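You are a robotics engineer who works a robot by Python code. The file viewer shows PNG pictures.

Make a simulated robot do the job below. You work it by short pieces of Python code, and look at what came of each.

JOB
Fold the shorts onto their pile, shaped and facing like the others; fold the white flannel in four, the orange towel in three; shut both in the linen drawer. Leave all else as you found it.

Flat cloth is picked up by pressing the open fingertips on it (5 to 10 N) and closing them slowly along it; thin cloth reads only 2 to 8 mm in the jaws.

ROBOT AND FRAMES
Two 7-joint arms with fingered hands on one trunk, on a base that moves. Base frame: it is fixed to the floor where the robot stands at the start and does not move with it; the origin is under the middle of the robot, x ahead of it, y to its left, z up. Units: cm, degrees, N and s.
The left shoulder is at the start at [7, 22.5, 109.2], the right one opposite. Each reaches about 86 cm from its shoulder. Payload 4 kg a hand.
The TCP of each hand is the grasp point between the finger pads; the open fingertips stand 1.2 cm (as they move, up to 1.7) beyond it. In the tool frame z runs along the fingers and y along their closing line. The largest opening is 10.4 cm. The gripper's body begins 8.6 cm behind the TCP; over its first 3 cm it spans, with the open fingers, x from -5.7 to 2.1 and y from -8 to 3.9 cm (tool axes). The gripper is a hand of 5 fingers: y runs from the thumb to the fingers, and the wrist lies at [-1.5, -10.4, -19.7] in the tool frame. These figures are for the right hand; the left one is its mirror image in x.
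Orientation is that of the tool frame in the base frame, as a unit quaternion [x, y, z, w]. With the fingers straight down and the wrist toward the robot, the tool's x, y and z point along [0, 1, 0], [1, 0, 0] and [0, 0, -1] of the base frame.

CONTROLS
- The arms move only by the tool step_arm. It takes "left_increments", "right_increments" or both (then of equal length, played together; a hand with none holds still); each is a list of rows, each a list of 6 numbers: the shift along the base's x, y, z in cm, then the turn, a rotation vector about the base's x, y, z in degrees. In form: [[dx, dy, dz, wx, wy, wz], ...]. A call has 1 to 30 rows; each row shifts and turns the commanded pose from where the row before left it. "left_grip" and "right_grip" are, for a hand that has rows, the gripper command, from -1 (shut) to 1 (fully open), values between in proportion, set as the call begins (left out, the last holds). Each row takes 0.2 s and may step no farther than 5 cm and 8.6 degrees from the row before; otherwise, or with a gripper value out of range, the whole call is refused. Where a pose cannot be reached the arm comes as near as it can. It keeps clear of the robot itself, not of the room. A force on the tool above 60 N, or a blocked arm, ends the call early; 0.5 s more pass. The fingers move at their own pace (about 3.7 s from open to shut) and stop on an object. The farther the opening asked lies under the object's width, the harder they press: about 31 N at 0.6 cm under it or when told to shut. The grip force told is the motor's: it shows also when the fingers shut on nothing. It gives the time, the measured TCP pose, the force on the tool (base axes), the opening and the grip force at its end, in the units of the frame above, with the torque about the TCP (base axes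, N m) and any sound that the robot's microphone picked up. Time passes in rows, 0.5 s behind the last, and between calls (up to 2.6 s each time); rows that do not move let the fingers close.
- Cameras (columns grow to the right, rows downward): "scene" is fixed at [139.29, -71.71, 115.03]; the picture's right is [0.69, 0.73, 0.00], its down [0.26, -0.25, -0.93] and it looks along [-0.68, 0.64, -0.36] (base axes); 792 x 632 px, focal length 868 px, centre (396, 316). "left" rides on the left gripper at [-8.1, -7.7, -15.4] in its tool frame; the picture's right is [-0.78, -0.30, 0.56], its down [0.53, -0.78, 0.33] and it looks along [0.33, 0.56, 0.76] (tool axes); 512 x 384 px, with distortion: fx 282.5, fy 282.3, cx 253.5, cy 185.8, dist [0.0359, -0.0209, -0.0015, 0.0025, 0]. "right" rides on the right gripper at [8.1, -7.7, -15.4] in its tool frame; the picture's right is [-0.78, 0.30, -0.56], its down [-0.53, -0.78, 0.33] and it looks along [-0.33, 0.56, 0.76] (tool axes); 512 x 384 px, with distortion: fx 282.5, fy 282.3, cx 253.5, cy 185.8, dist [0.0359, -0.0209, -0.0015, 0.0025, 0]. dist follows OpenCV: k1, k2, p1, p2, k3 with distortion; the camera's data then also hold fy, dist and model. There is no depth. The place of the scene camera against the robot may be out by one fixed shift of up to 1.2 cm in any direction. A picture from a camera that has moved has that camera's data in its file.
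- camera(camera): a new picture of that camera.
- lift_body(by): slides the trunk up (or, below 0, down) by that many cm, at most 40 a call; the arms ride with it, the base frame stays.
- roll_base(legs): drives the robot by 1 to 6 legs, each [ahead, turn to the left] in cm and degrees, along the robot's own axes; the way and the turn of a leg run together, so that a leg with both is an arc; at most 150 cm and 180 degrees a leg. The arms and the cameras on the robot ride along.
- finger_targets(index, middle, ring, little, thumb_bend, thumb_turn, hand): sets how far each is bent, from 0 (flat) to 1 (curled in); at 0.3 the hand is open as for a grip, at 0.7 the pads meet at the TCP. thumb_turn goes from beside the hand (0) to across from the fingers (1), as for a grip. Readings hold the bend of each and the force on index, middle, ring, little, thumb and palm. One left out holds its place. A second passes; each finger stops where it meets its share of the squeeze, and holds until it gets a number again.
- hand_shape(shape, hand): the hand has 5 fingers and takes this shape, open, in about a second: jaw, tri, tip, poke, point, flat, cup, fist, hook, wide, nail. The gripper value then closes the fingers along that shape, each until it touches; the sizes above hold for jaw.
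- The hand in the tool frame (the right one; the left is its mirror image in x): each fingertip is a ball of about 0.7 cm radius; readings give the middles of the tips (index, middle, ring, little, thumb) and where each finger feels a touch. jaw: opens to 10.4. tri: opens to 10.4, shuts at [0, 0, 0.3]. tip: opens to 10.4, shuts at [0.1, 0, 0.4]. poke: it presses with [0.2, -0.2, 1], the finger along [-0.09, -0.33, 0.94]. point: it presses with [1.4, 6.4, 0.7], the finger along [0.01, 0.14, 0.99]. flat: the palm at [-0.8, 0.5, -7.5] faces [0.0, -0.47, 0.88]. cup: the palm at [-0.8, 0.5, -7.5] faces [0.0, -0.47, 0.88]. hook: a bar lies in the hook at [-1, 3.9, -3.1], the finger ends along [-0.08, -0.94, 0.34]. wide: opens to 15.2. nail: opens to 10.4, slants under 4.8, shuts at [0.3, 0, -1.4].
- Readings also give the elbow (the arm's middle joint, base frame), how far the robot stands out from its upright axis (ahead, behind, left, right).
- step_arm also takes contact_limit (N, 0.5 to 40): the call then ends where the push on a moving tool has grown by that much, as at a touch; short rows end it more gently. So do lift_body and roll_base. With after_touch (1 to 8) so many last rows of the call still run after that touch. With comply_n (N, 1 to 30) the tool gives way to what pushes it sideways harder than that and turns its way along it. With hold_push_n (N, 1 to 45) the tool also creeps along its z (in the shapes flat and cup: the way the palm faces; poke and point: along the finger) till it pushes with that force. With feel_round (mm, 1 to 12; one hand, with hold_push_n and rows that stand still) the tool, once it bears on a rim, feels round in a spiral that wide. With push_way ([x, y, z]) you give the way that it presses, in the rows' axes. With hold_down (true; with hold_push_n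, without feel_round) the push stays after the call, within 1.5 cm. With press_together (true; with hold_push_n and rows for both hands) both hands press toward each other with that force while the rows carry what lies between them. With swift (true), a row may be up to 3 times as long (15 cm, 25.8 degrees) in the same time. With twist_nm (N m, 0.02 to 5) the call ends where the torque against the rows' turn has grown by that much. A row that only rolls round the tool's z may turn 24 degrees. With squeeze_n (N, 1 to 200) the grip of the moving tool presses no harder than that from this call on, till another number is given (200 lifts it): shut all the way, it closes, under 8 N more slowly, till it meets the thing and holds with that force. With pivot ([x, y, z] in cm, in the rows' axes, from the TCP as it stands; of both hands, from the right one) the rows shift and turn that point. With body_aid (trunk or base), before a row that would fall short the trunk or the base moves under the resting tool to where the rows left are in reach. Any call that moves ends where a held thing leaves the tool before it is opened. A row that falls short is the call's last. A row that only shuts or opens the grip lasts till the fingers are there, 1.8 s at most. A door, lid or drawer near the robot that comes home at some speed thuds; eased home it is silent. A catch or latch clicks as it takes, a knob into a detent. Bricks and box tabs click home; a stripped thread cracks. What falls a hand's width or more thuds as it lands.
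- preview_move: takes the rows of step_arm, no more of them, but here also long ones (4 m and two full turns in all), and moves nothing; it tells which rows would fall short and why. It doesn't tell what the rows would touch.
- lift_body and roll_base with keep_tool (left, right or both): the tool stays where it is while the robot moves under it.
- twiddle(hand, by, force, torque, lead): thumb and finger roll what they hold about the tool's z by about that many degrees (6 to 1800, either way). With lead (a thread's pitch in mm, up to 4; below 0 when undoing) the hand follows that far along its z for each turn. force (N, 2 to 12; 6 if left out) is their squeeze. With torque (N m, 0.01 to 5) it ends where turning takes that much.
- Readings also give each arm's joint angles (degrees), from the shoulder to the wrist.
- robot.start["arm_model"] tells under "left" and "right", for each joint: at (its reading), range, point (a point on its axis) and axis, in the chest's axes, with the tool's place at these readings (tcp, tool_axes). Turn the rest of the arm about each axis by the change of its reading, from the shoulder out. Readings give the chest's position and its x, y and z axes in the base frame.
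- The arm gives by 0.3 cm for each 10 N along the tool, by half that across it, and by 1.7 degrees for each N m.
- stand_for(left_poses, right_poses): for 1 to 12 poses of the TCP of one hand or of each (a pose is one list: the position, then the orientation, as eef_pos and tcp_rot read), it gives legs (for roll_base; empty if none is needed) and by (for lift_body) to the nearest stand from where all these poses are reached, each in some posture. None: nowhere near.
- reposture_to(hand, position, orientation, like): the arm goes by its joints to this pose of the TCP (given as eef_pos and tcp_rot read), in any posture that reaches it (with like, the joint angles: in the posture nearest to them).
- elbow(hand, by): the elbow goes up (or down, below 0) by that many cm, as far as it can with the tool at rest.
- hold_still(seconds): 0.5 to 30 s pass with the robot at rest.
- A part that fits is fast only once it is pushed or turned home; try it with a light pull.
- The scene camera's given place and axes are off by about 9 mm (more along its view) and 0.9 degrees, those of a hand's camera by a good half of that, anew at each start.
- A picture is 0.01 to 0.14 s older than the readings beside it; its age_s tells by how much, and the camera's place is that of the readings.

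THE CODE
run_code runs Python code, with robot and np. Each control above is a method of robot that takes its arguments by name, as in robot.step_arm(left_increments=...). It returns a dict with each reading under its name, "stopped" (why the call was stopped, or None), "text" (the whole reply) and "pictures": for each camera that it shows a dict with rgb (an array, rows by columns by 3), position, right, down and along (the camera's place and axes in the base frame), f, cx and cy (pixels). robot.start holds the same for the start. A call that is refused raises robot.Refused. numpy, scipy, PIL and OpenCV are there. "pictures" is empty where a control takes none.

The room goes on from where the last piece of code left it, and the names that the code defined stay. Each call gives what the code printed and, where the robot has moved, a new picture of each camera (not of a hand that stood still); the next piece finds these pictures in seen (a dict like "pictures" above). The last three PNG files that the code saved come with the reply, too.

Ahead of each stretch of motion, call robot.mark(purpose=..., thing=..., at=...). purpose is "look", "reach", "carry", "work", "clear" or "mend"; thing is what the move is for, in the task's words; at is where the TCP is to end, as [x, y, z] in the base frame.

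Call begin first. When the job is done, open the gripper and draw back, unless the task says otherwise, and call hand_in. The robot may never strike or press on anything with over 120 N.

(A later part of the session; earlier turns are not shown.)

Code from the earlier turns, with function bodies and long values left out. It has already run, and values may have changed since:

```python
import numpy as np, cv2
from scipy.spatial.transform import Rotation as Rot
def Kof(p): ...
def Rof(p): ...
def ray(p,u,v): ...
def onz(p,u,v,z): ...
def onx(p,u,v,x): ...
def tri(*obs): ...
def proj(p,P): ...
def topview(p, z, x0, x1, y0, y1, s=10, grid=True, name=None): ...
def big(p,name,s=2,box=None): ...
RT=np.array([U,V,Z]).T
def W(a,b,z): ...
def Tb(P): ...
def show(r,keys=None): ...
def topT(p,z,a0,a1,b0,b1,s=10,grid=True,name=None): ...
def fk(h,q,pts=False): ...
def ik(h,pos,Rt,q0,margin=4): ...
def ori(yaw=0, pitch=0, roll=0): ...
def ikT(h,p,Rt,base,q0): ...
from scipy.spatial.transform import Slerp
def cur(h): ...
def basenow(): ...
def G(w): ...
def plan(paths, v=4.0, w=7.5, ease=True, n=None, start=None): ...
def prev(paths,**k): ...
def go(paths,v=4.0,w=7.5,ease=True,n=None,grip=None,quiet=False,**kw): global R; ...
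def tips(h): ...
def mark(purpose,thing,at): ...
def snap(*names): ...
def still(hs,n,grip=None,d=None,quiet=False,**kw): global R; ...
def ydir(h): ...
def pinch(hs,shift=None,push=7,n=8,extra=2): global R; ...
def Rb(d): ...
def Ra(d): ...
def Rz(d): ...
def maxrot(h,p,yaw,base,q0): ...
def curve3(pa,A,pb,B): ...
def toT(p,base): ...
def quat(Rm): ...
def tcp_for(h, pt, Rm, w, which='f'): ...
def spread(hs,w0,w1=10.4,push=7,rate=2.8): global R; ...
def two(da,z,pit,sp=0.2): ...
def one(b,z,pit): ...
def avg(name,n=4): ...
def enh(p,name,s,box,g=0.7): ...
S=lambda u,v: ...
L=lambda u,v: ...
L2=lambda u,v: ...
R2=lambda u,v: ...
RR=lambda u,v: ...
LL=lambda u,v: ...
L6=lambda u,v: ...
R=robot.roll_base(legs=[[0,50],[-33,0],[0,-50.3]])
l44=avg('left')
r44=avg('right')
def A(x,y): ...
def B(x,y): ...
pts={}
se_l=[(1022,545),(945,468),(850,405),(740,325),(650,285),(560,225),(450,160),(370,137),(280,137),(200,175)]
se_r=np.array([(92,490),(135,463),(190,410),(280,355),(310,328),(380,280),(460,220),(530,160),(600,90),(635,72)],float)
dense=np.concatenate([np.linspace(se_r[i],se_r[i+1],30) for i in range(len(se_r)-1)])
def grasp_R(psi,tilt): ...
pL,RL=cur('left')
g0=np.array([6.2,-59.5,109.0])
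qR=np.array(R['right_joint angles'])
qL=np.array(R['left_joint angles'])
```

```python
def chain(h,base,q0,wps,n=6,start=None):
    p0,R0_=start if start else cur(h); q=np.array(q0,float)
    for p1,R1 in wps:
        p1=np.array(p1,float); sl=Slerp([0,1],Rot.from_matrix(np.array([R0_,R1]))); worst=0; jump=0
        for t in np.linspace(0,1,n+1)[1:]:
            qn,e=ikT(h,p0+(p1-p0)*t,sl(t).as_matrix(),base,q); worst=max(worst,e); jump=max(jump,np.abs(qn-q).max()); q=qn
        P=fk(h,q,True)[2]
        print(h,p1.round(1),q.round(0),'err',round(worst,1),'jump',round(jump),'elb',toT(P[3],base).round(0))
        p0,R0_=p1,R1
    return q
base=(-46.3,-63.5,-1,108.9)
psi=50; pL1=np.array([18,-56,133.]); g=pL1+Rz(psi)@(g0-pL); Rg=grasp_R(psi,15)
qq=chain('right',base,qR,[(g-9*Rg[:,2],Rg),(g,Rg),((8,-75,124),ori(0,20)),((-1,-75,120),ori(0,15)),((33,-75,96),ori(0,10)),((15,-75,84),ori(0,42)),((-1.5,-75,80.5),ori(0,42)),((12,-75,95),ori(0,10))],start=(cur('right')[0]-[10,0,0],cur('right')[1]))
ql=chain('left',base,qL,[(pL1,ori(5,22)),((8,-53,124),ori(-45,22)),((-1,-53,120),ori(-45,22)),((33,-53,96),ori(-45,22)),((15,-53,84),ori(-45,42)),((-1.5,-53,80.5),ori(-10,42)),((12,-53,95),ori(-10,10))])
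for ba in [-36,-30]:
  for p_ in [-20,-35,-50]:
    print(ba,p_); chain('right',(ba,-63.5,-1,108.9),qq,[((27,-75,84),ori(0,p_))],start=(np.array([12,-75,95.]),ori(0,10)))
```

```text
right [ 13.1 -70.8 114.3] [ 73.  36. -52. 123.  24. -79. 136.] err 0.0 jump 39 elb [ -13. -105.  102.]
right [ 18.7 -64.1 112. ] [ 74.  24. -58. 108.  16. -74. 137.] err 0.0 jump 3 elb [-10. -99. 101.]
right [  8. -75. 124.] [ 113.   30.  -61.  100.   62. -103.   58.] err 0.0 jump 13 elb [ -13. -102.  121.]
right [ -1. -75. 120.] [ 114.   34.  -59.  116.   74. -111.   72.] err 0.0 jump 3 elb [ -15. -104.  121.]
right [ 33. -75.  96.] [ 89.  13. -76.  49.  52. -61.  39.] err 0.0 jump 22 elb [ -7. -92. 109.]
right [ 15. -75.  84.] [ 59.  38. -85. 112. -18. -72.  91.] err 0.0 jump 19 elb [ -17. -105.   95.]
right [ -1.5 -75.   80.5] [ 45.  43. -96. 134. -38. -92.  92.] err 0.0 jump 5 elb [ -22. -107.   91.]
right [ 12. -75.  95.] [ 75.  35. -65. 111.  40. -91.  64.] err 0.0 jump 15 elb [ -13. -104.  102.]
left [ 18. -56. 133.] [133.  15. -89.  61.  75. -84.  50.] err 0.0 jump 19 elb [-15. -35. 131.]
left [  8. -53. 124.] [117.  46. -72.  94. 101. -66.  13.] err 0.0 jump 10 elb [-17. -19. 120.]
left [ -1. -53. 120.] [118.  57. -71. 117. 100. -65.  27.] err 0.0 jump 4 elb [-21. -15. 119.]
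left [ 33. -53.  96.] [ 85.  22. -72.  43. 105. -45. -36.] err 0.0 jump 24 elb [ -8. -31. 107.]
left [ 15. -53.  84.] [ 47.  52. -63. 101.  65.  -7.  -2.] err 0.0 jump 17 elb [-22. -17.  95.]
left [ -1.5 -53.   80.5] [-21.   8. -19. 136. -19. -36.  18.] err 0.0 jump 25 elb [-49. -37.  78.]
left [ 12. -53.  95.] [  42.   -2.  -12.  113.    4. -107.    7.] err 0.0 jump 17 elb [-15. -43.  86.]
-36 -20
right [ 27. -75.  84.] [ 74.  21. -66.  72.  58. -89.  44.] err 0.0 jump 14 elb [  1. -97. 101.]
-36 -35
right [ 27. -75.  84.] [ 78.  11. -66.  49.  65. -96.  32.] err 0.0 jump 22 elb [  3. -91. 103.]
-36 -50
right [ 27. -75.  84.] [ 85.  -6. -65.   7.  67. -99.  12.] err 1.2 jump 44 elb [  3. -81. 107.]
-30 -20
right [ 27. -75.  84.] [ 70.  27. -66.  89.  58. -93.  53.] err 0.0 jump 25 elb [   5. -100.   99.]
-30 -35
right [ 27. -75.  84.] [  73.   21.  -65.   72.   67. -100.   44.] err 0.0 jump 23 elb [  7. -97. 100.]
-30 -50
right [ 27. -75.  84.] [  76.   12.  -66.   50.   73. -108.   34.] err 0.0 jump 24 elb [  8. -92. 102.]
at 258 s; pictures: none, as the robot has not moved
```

```python
mark('mend','orange towel',g)
R=robot.roll_base(legs=[[-10,0]],keep_tool='left'); show(R)
P={'left':[((17,-55,133),ori(-15,22)),(pL1,ori(5,22))],
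   'right':[((5,-76,121),Slerp([0,1],Rot.from_matrix(np.array([cur('right')[1],Rg])))(0.6).as_matrix()),(g-9*Rg[:,2],Rg)]}
r=prev(P,v=3.5)
```

```text
stopped: None t 260.4
left T [ 11.98 -53.94 129.99] F [-0.38  0.33 -0.4 ] w 0.0 gf 31.6 ff [0.0, 0.1, 0.1, 0.0, 0.0, 0.0] q [120.0, 35.7, -70.1, 75.0, 102.8, -71.9, 5.6] elb [-14.68 -23.77 123.5 ]
right T [  1.9  -74.18 129.59] F [-0.05  1.22  0.9 ] w 0.0 gf 3.2 ff [0.0, 0.0, 0.0, 0.1, 0.1, 0.0] q [119.4, 19.8, -56.8, 53.4, 119.1, -111.2, -30.9] elb [-12.79 -96.16 125.4 ]
base T [-46.23 -63.38] hd -1.0999999999999996 chest z 108.93 out [62.0, 27.0, 48.0, 40.0]
21 rows: every row is in reach
left fingertips at the last pose, as now bent (base frame): [[74.6, -64.9, 132.7], [73.5, -62.9, 132.6], [74.0, -61.4, 132.9], [74.0, -59.9, 134.2], [73.6, -64.1, 132.6]]
right fingertips at the last pose, as now bent (base frame): [[66.5, -77.3, 114.9], [66.2, -77.7, 113.0], [65.6, -78.2, 111.7], [64.4, -79.3, 110.4], [65.6, -77.2, 114.0]]
at 260 s; pictures: scene, right
```

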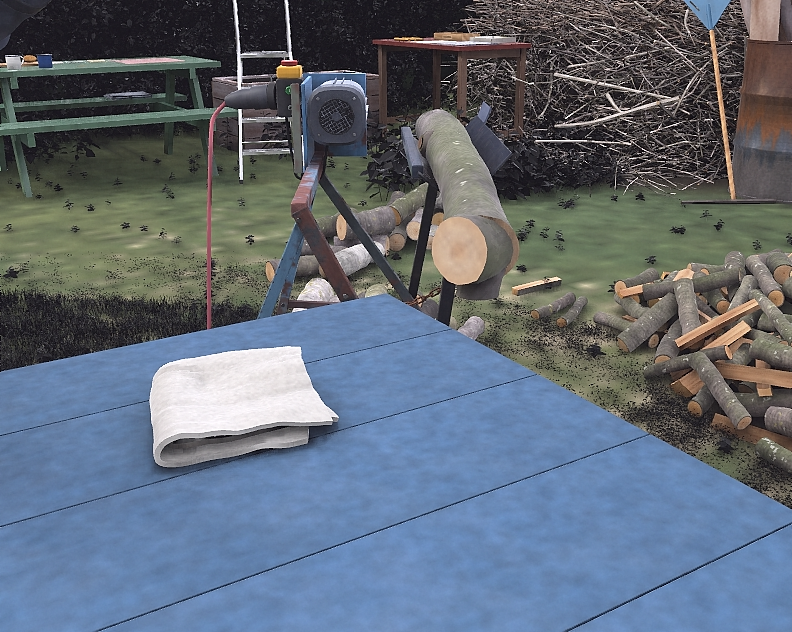

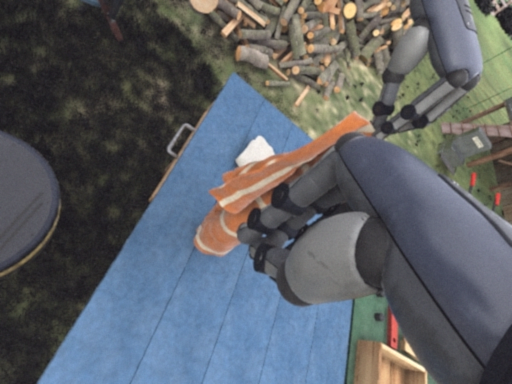

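```python
go(P,v=3.5,grip={'right':6.5})
l45=avg('left',3); r45=avg('right',3); big(l45,'l45.png',2); big(r45,'r45.png',2)
cpred=cur('left')[0]+Rz(psi)@(pts['corner']-pL); print('pred',cpred, proj(l45,W(*cpred))[0], proj(r45,W(*cpred))[0])
```

```text
stopped: None t 267.9
left T [ 18.01 -55.96 133.04] F [-0.13 -0.84 -1.5 ] w 0.0 gf 30.7 ff [0.0, 0.1, 0.0, 0.1, 0.1, 0.0] q [133.5, 15.4, -89.5, 61.8, 74.9, -83.6, 50.9] elb [-15.23 -34.62 131.5 ]
right T [ 13.11 -70.82 114.26] F [ 0.91 -0.42  0.4 ] w 6.45 gf 0.0 ff [0.0, 0.0, 0.0, 0.0, 0.1, 0.1] q [82.7, 41.9, -64.2, 123.1, 26.3, -74.5, 145.7] elb [ -14.22 -107.2   106.8 ]
base T [-46.22 -63.38] hd -1.0999999999999996 chest z 109.24 out [67.0, 27.0, 36.0, 51.0]
pred [ 17.13 -65.85 109.82] [[507.19 334.76]] [[230.83 269.89]]
at 268 s; pictures: scene, right, left, l45.png, r45.png
```

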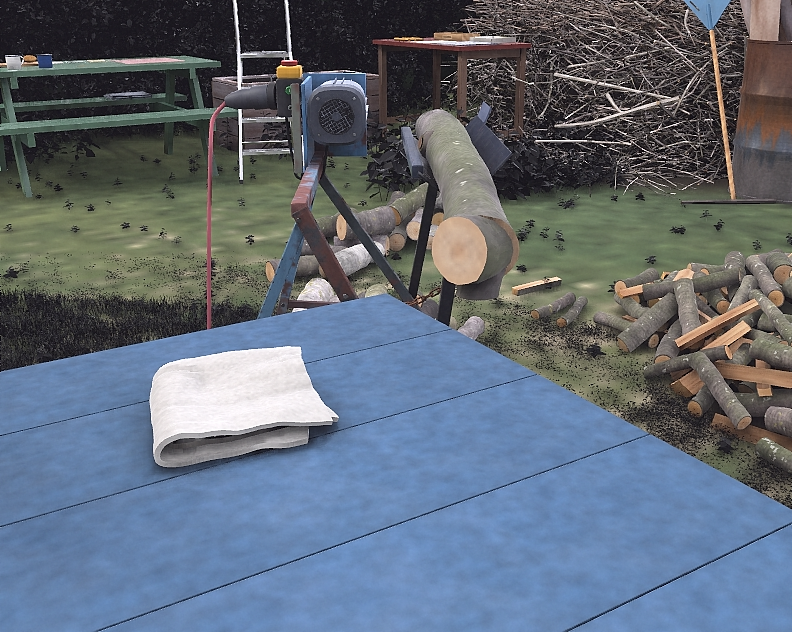

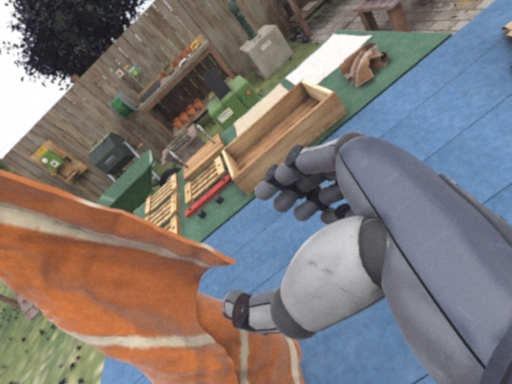

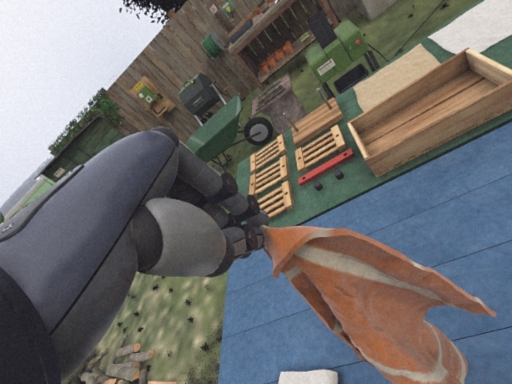

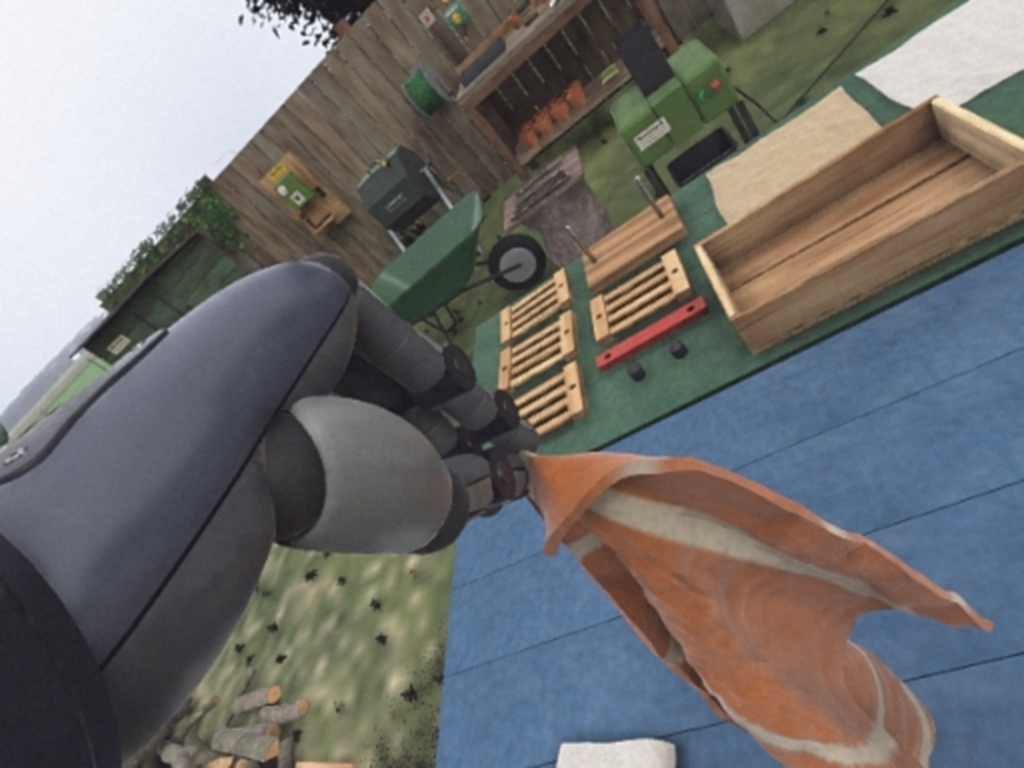

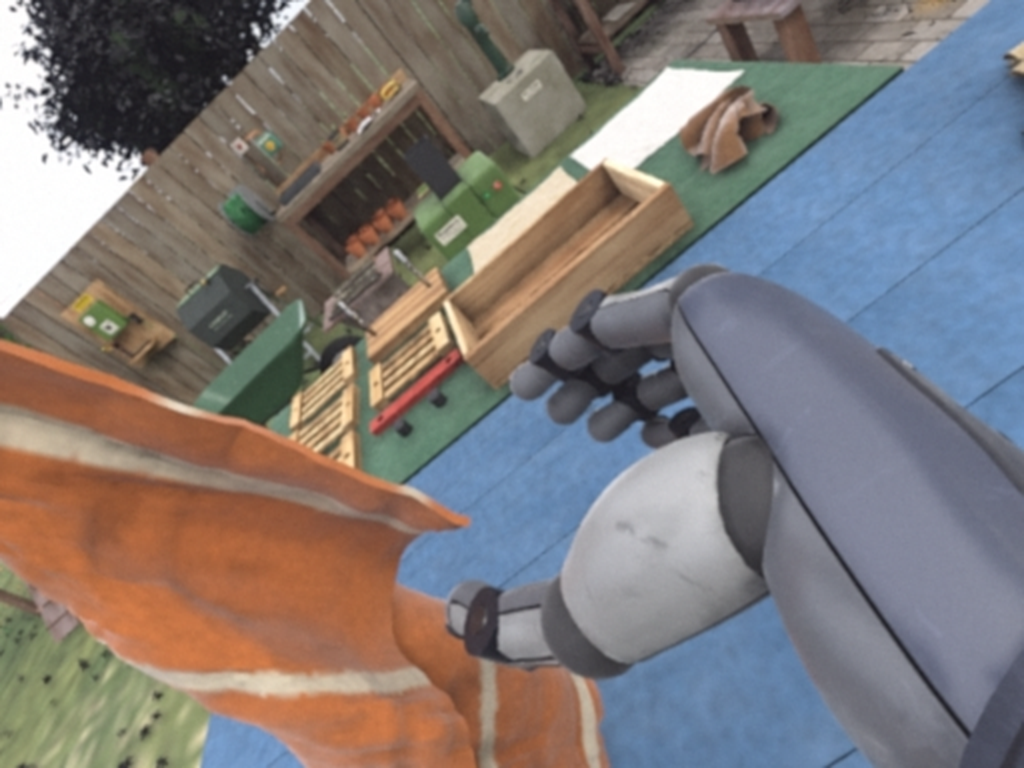

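```python
pR,RR=cur('right')
l45=snap('left')[0]; r45=snap('right')[0]
for n,(a_,b_) in dict(corner=((990,628),(468,522)),bright=((950,593),(410,488)),stripe=((895,607),(420,534)),bulge=((852,635),(397,575)),se=((835,528),(190,408))).items():
    x,e=tri((l45,a_[0]/2-.25,a_[1]/2-.25),(r45,b_[0]/2-.25,b_[1]/2-.25)); pts[n]=Tb(x); print(n,Tb(x),e,'tool',(Tb(x)-pR)@RR)
enh(l45,'a.png',5,(380,240,512,384)); enh(r45,'b.png',5,(120,200,290,360))
```

```text
corner [ 19.33 -65.83 108.67] [0.18, 0.18] tool [-3.4   1.56  8.99]
bright [ 19.96 -65.18 111.95] [0.16, 0.16] tool [-0.    1.61  9.03]
stripe [ 21.69 -62.51 108.12] [0.21, 0.21] tool [-2.89  1.22 13.05]
bulge [ 21.37 -59.82 107.15] [0.15, 0.15] tool [-3.36 -0.76 15.1 ]
se [ 19.28 -62.98 121.53] [0.11, 0.11] tool [ 9.57 -0.35  7.78]
at 269 s; pictures: a.png, b.png
```

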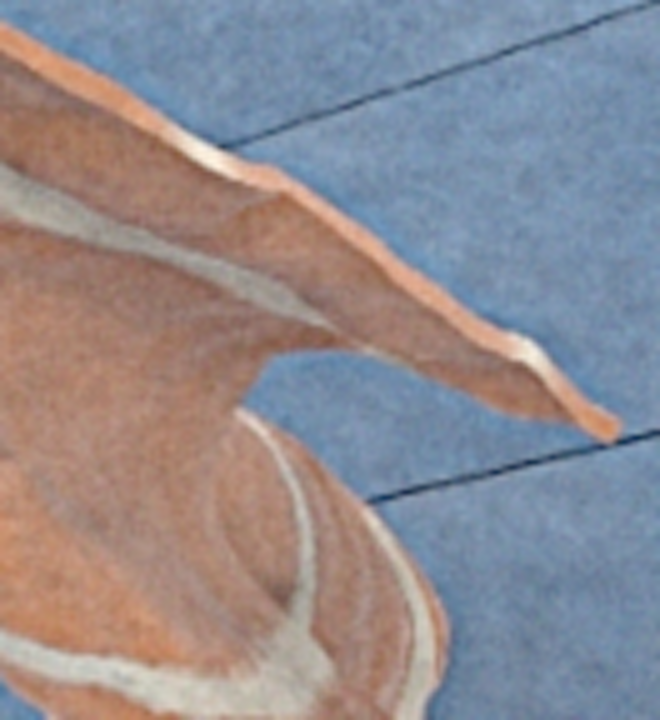

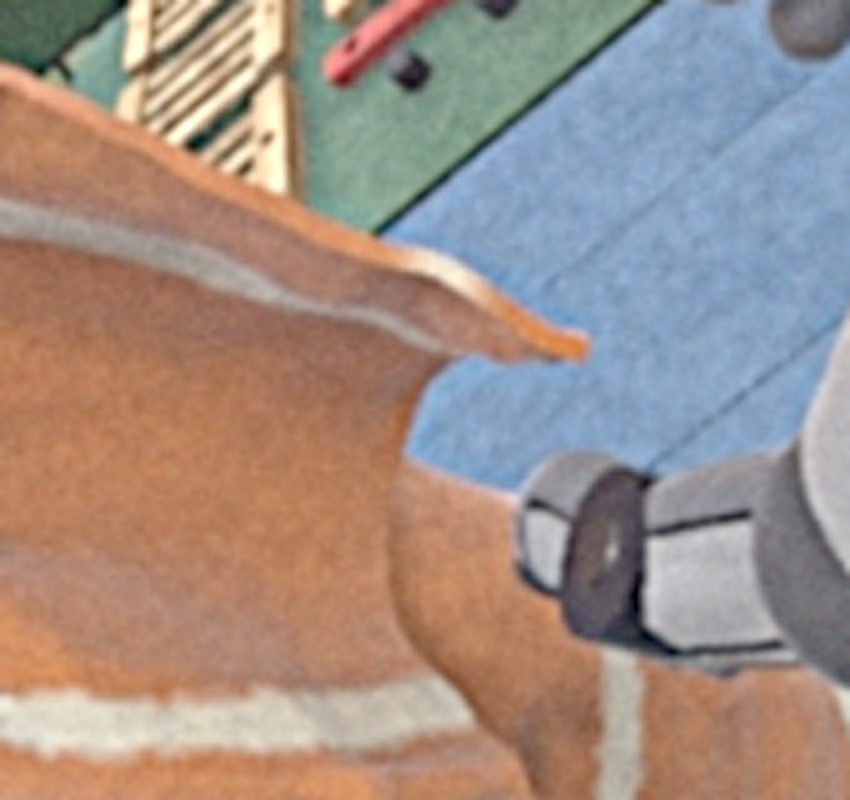

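```python
tgt=pR+RR@np.array([-0.8,1.35,11.3]); mark('reach','orange towel',tgt)
go({'right':[(pR+RR@np.array([-0.6,1.3,5]),None),(tgt,None)]},v=2.5,quiet=True)
r46=snap('right')[0]
still(['right'],13,grip={'right':0})
l47,r47=snap('left','right'); big(r46,'a.png',2); big(r47,'b.png',2); big(l47,'c.png',2)
```

```text
stopped: None t 276.4
left T [ 18.04 -55.97 133.  ] F [-0.01  0.51 -1.1 ] w 0.0 gf 31.0 ff [0.0, 0.1, 0.1, 0.0, 0.1, 0.0] q [133.7, 15.0, -89.4, 60.7, 75.0, -83.7, 50.2] elb [-15.27 -34.94 131.2 ]
right T [ 21.09 -63.46 110.6 ] F [ 1.56 -0.59  0.8 ] w 0.0 gf 30.8 ff [0.0, 0.0, 0.1, 0.0, 0.1, 0.1] q [80.9, 26.1, -69.2, 103.0, 17.0, -67.8, 145.6] elb [ -9.63 -99.48 104.7 ]
base T [-46.22 -63.38] hd -1.0999999999999996 chest z 108.85 out [69.0, 27.0, 36.0, 42.0]
at 276 s; pictures: scene, right, a.png, b.png, c.png
```

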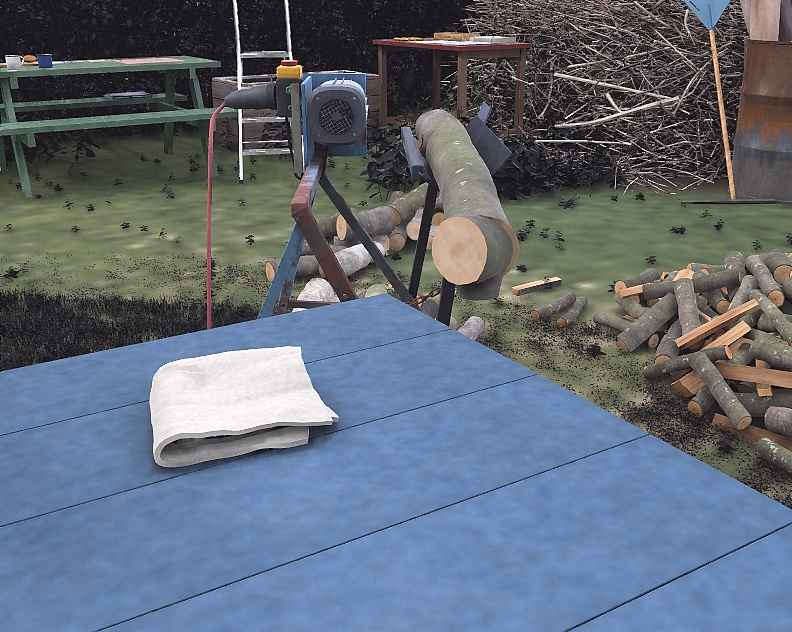

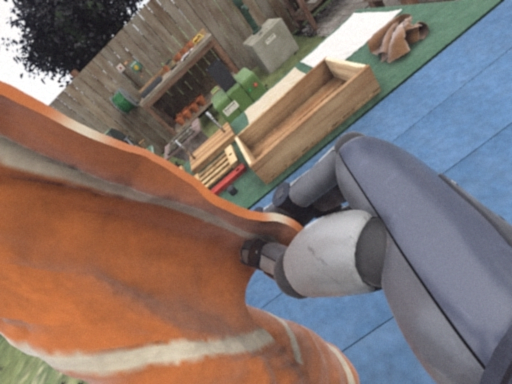

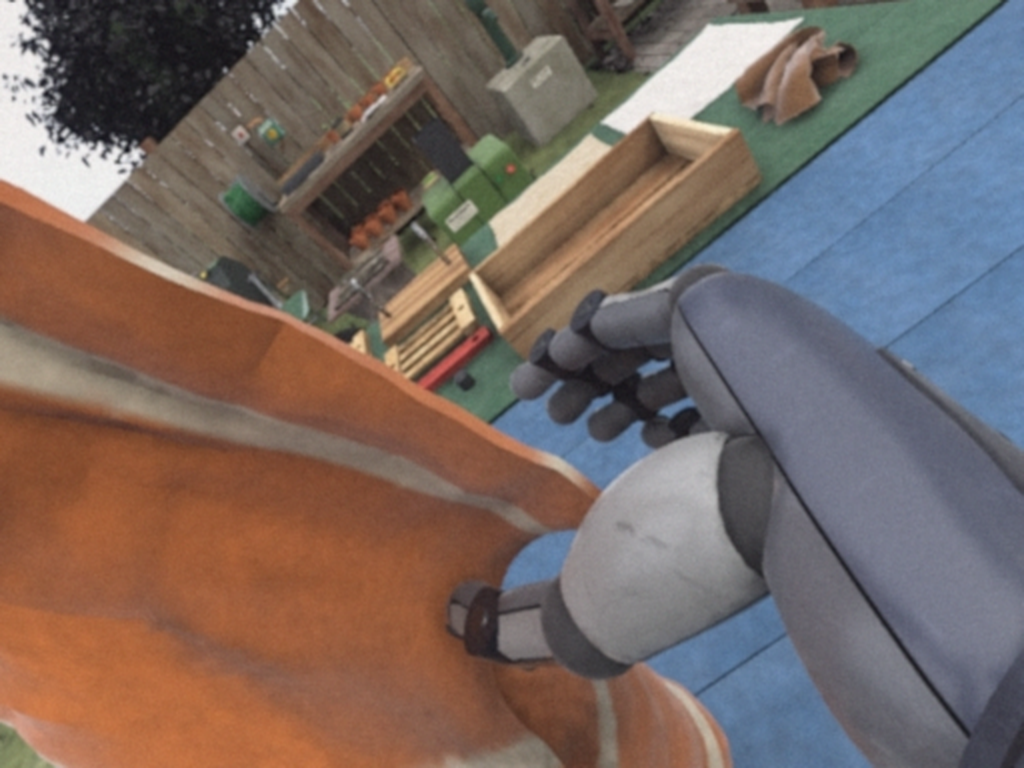

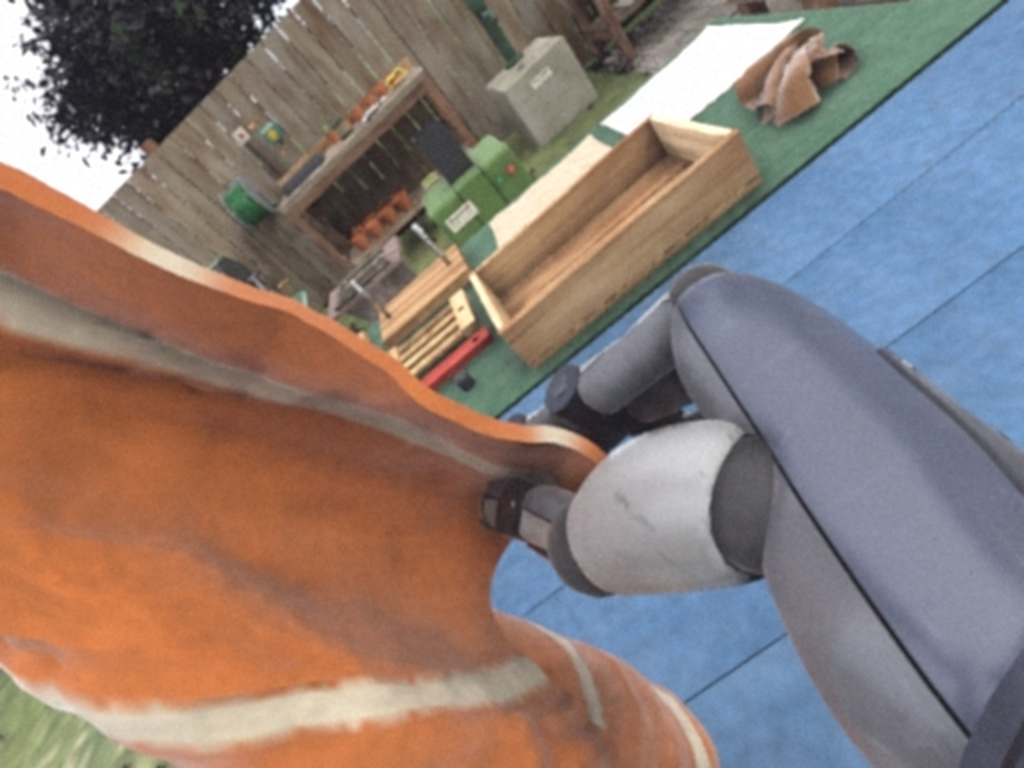

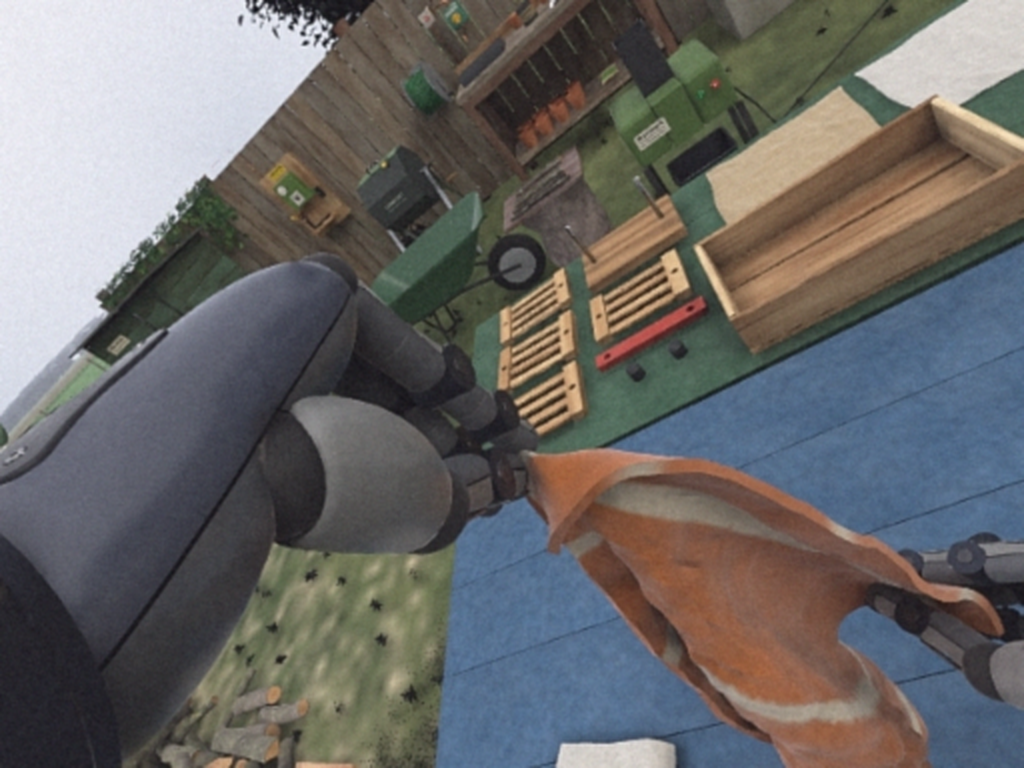

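```python
def mid(Ra_,Rb_,t): return Slerp([0,1],Rot.from_matrix(np.array([Ra_,Rb_])))(t).as_matrix()
RL1=ori(0,10,-50); RR1=ori(0,25,0)
pl,Rl=cur('left'); pr,Rr=cur('right')
P={'left':[((11,-53.5,133),mid(Rl,RL1,.5)),((2,-52.5,129),RL1),((-3,-52.5,127),RL1)],
   'right':[((12.5,-71,121),mid(Rr,RR1,.5)),((2,-74.8,129),RR1),((-3,-74.8,127),RR1)]}
r=prev(P,v=3.5,w=7)
rows=plan(P,v=3.5,w=7); dl=np.cumsum(rows['left'][:,:3],0)@RT+pl; dr=np.cumsum(rows['right'][:,:3],0)@RT+pr
print(np.linalg.norm(dl-dr,axis=1).round(1))
base=basenow()
chain('left',base,R['left_joint angles'],P['left']); chain('right',base,R['right_joint angles'],P['right']);
```

```text
15 rows: every row is in reach
left fingertips at the last pose, as now bent (base frame): [[54.5, -57.4, 127.3], [53.7, -55.7, 126.0], [54.5, -54.7, 124.9], [55.2, -52.9, 124.6], [53.7, -56.4, 126.8]]
right fingertips at the last pose, as now bent (base frame): [[49.8, -77.5, 126.8], [49.2, -79.1, 126.6], [48.7, -80.8, 127.0], [48.0, -82.2, 128.2], [48.7, -77.8, 126.4]]
[23.3 22.6 21.9 21.5 21.3 21.3 21.3 21.2 21.3 21.6 21.9 22.2 22.3 22.3 22.3]
left [ 11.  -53.5 133. ] [130.  35. -78.  81.  88. -79.  62.] err 0.0 jump 4 elb [-17. -24. 127.]
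left [  2.  -52.5 129. ] [120.  57. -69. 107. 100. -64.  77.] err 0.0 jump 5 elb [-22. -15. 119.]
left [ -3.  -52.5 127. ] [121.  62. -68. 118. 101. -64.  84.] err 0.0 jump 2 elb [-24. -13. 118.]
right [ 12.5 -71.  121. ] [106.  37. -68. 109.  53. -82. 102.] err 0.0 jump 8 elb [ -14. -105.  117.]
right [  2.  -74.8 129. ] [ 127.   33.  -67.  105.   72. -102.   65.] err 0.0 jump 6 elb [ -17. -103.  127.]
right [ -3.  -74.8 127. ] [ 128.   35.  -65.  115.   77. -107.   72.] err 0.0 jump 2 elb [ -18. -104.  127.]
at 276 s; pictures: scene
```

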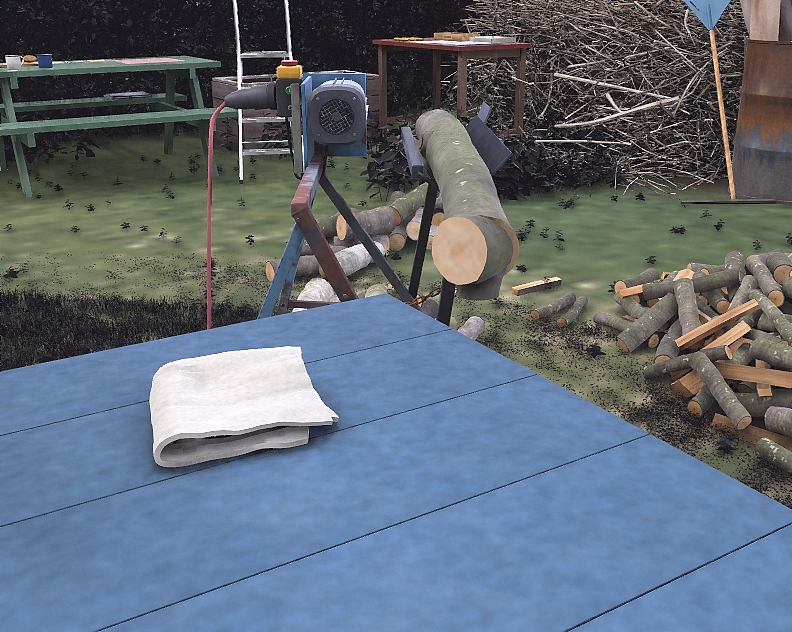

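```python
mark('work','orange towel',(-3,-74.8,127))
go(P,v=2.8,w=6)
l48,r48=snap('left','right'); big(l48,'a.png',2); big(r48,'b.png',2)
```

```text
stopped: None t 281.0
left T [ -3.08 -52.44 127.07] F [0.18 1.57 0.9 ] w 0.0 gf 31.4 ff [0.1, 0.1, 0.1, 0.1, 0.0, 0.0] q [119.8, 62.2, -66.0, 117.7, 100.7, -65.1, 84.0] elb [-24.03 -12.98 118.1 ]
right T [ -3.06 -74.61 127.03] F [-0.22 -1.38  0.2 ] w 0.0 gf 31.2 ff [0.1, 0.0, 0.1, 0.0, 0.0, 0.1] q [134.2, 37.0, -71.9, 114.5, 80.2, -101.6, 73.7] elb [ -20.67 -104.79  128.6 ]
base T [-46.22 -63.38] hd -1.0999999999999996 chest z 108.98 out [46.0, 27.0, 58.0, 48.0]
at 281 s; pictures: scene, right, left, a.png, b.png
```

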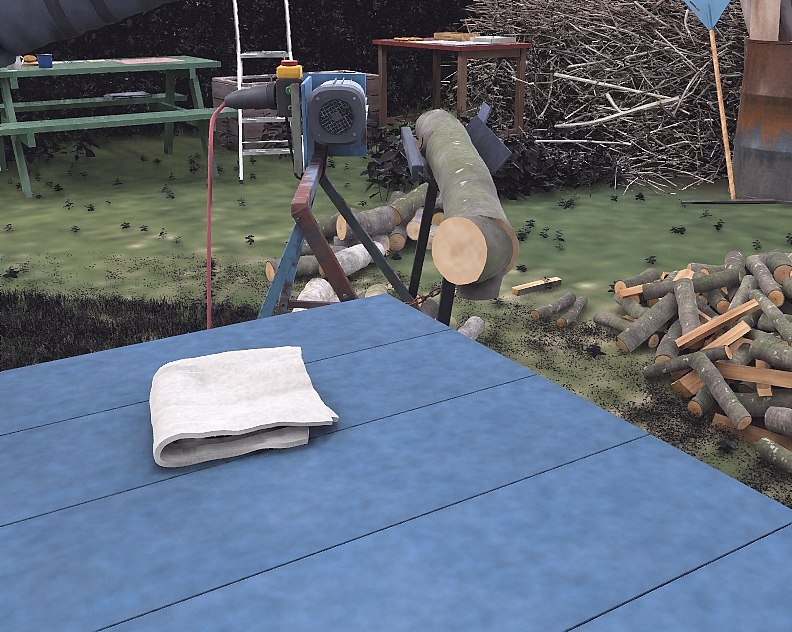

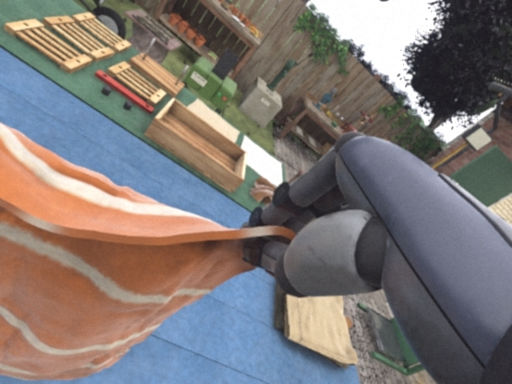

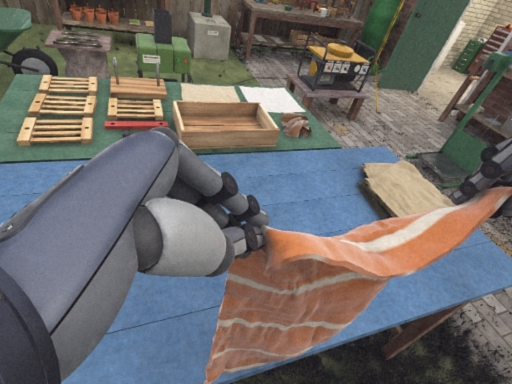

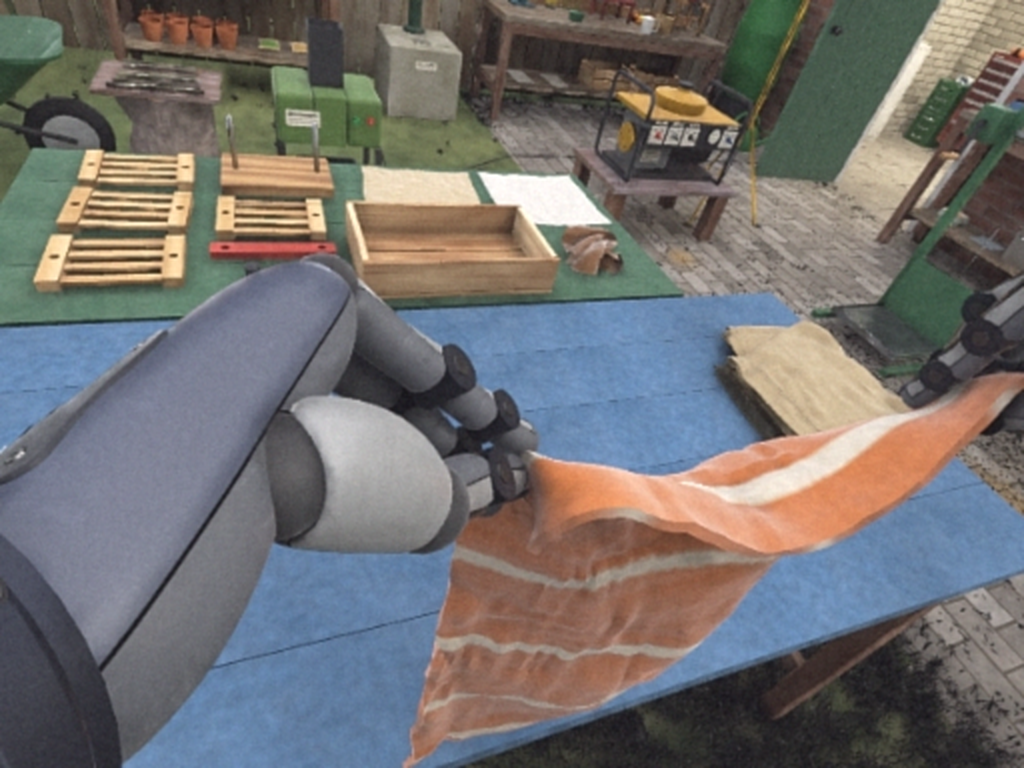

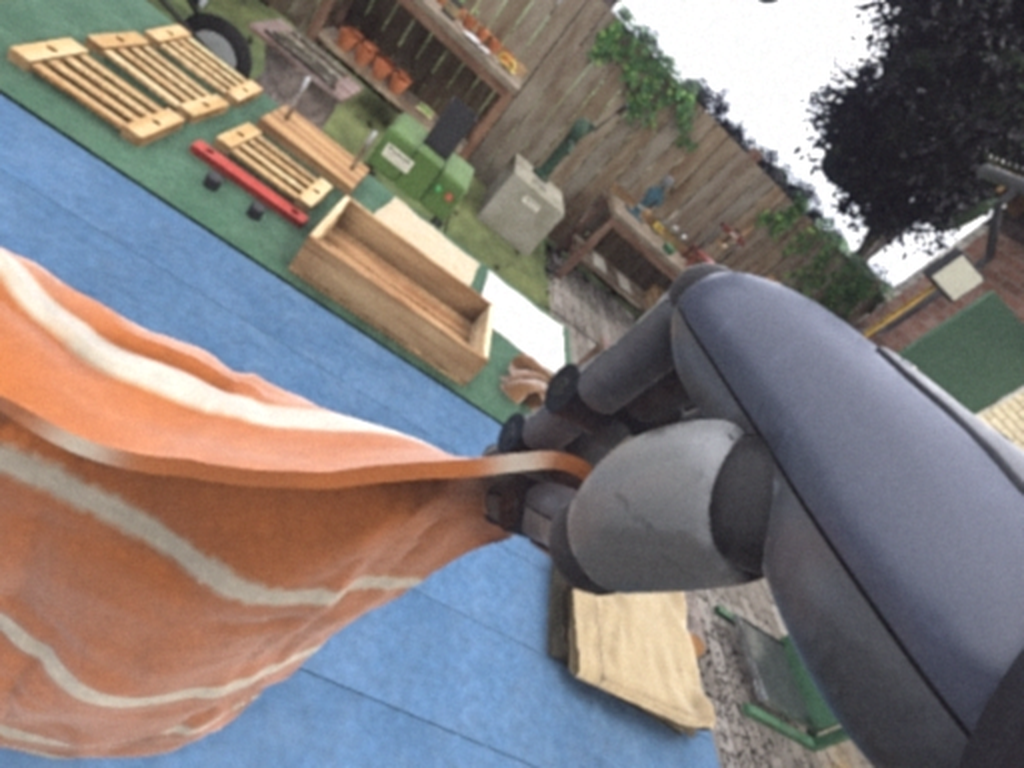

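```python
l48=avg('left'); r48=avg('right')
enh(l48,'a.png',4,(185,230,420,384)); enh(r48,'b.png',4,(0,230,260,384))
for n,(u,v) in dict(BL=(204,383),b1=(240,368),b2=(285,357),b3=(310,347)).items():
    print(n,[Tb(onz(l48,u,v,z)) for z in (80.3,83)])
print('table edge',Tb(onz(l48,235,381,80)),Tb(onz(l48,400,322,80)))
for n,(u,v) in dict(r1=(0,372),r2=(50,378),r3=(90,374),r4=(120,355)).items():
    print(n,[Tb(onz(r48,u,v,z)) for z in (80.3,83)])
print(tri((l48,389,279),(r48,211,291)), Tb(tri((l48,389,279),(r48,211,291))[0]))
x,e=tri((l48,345,325),(r48,160,325)); print(Tb(x),e)
```

```text
BL [array([  0.86, -53.33,  80.3 ]), array([  0.23, -53.  ,  83.  ])]
b1 [array([  1.24, -60.37,  80.3 ]), array([  0.6 , -59.73,  83.  ])]
b2 [array([  0.51, -69.76,  80.3 ]), array([ -0.1, -68.7,  83. ])]
b3 [array([  0.74, -75.79,  80.3 ]), array([  0.12, -74.47,  83.  ])]
table edge [ -0.42 -58.9   80.  ] [  -0.27 -100.47   80.  ]
r1 [array([  0.55, -66.2 ,  80.3 ]), array([ -0.26, -66.21,  83.  ])]
r2 [array([  1.64, -72.6 ,  80.3 ]), array([  0.78, -72.31,  83.  ])]
r3 [array([  3.68, -77.81,  80.3 ]), array([  2.73, -77.28,  83.  ])]
r4 [array([  7.7 , -81.26,  80.3 ]), array([  6.57, -80.56,  83.  ])]
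(array([ 51.64, -81.27, 112.71]), [2.84, 2.84]) [ -0.08 -77.37 112.71]
[  0.25 -76.33 100.94] [3.99, 3.99]
at 284 s; pictures: a.png, b.png
```

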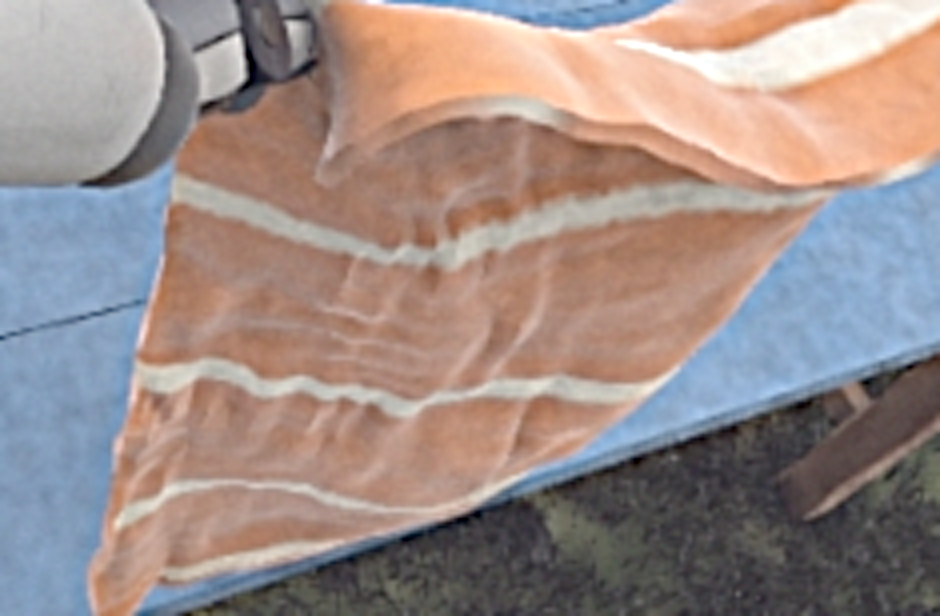

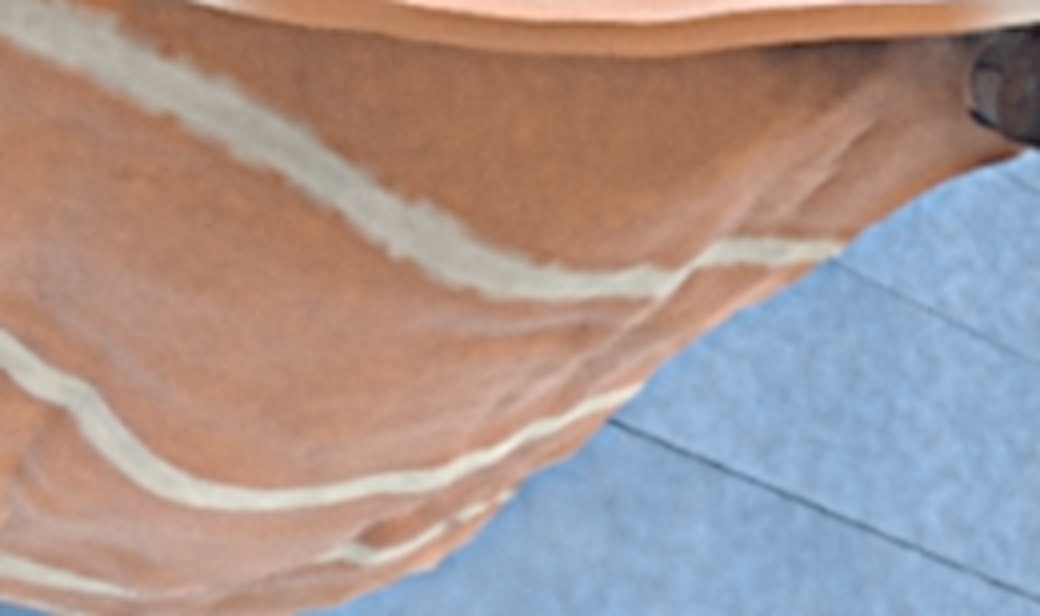

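```python
P={'left':[((-7.5,-52.2,127.5),None),((-9,-52.2,123),None),((-8,-52.2,114),None)],
   'right':[((-7.5,-75,127.5),None),((-9,-75,123),None),((-8,-75,114),None)]}
r=prev(P,v=2.5)
base=basenow()
chain('left',base,R['left_joint angles'],[(p,RL1) for p,_ in P['left']]); chain('right',base,R['right_joint angles'],[(p,RR1) for p,_ in P['right']]);
```

```text
9 rows: every row is in reach
left fingertips at the last pose, as now bent (base frame): [[49.7, -56.1, 114.2], [48.9, -54.5, 112.9], [49.7, -53.5, 111.8], [50.5, -51.7, 111.5], [48.9, -55.1, 113.7]]
right fingertips at the last pose, as now bent (base frame): [[44.9, -76.8, 113.7], [44.3, -78.5, 113.6], [43.8, -80.1, 114.0], [43.1, -81.5, 115.2], [44.0, -77.3, 113.4]]
left [ -7.5 -52.2 127.5] [123.  65. -63. 123. 104. -68.  88.] err 0.0 jump 1 elb [-26. -12. 118.]
left [ -9.  -52.2 123. ] [120.  71. -64. 132. 102. -63.  91.] err 0.0 jump 2 elb [-28. -11. 116.]
left [ -8.  -52.2 114. ] [ 89.  75. -48. 140.  91. -58.  89.] err 1.3 jump 15 elb [-28. -10. 110.]
right [ -7.5 -75.  127.5] [ 138.   38.  -69.  118.   86. -105.   77.] err 0.0 jump 1 elb [ -22. -105.  130.]
right [ -9. -75. 123.] [ 136.   40.  -69.  128.   87. -105.   85.] err 0.0 jump 2 elb [ -22. -106.  129.]
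right [ -8. -75. 114.] [ 128.   41.  -75.  140.   79. -102.   95.] err 0.6 jump 2 elb [ -20. -107.  126.]
at 284 s; pictures: scene
```

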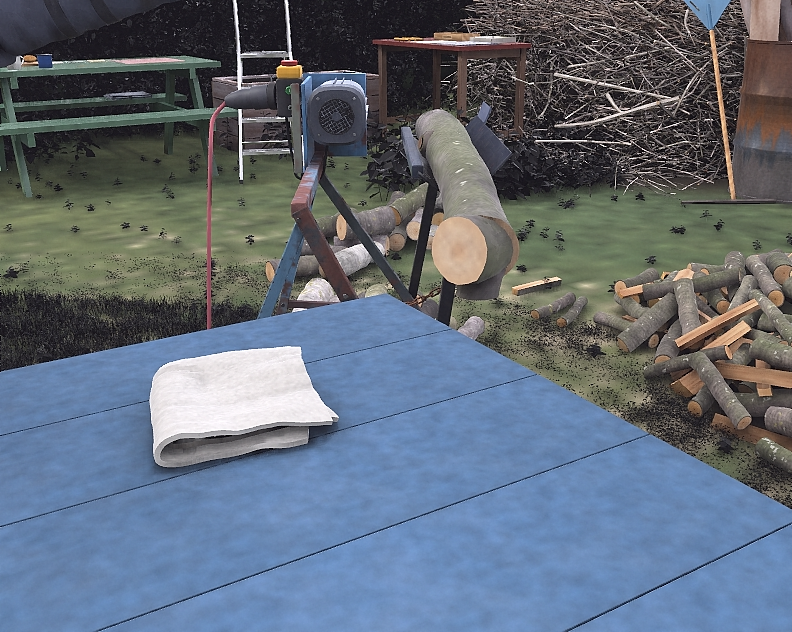

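```python
P={'left':[((-8.5,-52.2,129),None),((-10,-52.2,125),None),((-6.5,-52.2,117),None)],
   'right':[((-8.5,-75,129),None),((-10,-75,125),None),((-6.5,-75,117),None)]}
mark('work','orange towel',(-6.5,-75,117))
go(P,v=1.6)
l49,r49=snap('left','right'); big(l49,'a.png',2); big(r49,'b.png',2)
```

```text
stopped: None t 286.8
left T [ -6.54 -52.19 116.93] F [0.76 1.7  0.7 ] w 0.0 gf 32.0 ff [0.0, 0.0, 0.0, 0.0, 0.1, 0.0] q [113.5, 75.3, -70.6, 137.3, 93.4, -54.3, 90.1] elb [-29.2   -9.79 113.7 ]
right T [ -6.49 -75.07 116.98] F [ 0.31 -0.04 -0.5 ] w 0.0 gf 31.1 ff [0.0, 0.0, 0.0, 0.0, 0.1, 0.1] q [136.8, 42.9, -81.6, 135.4, 80.8, -95.8, 90.6] elb [ -22.67 -107.36  127.8 ]
base T [-46.22 -63.38] hd -1.0999999999999996 chest z 108.98 out [43.0, 27.0, 61.0, 50.0]
at 287 s; pictures: scene, right, left, a.png, b.png
```

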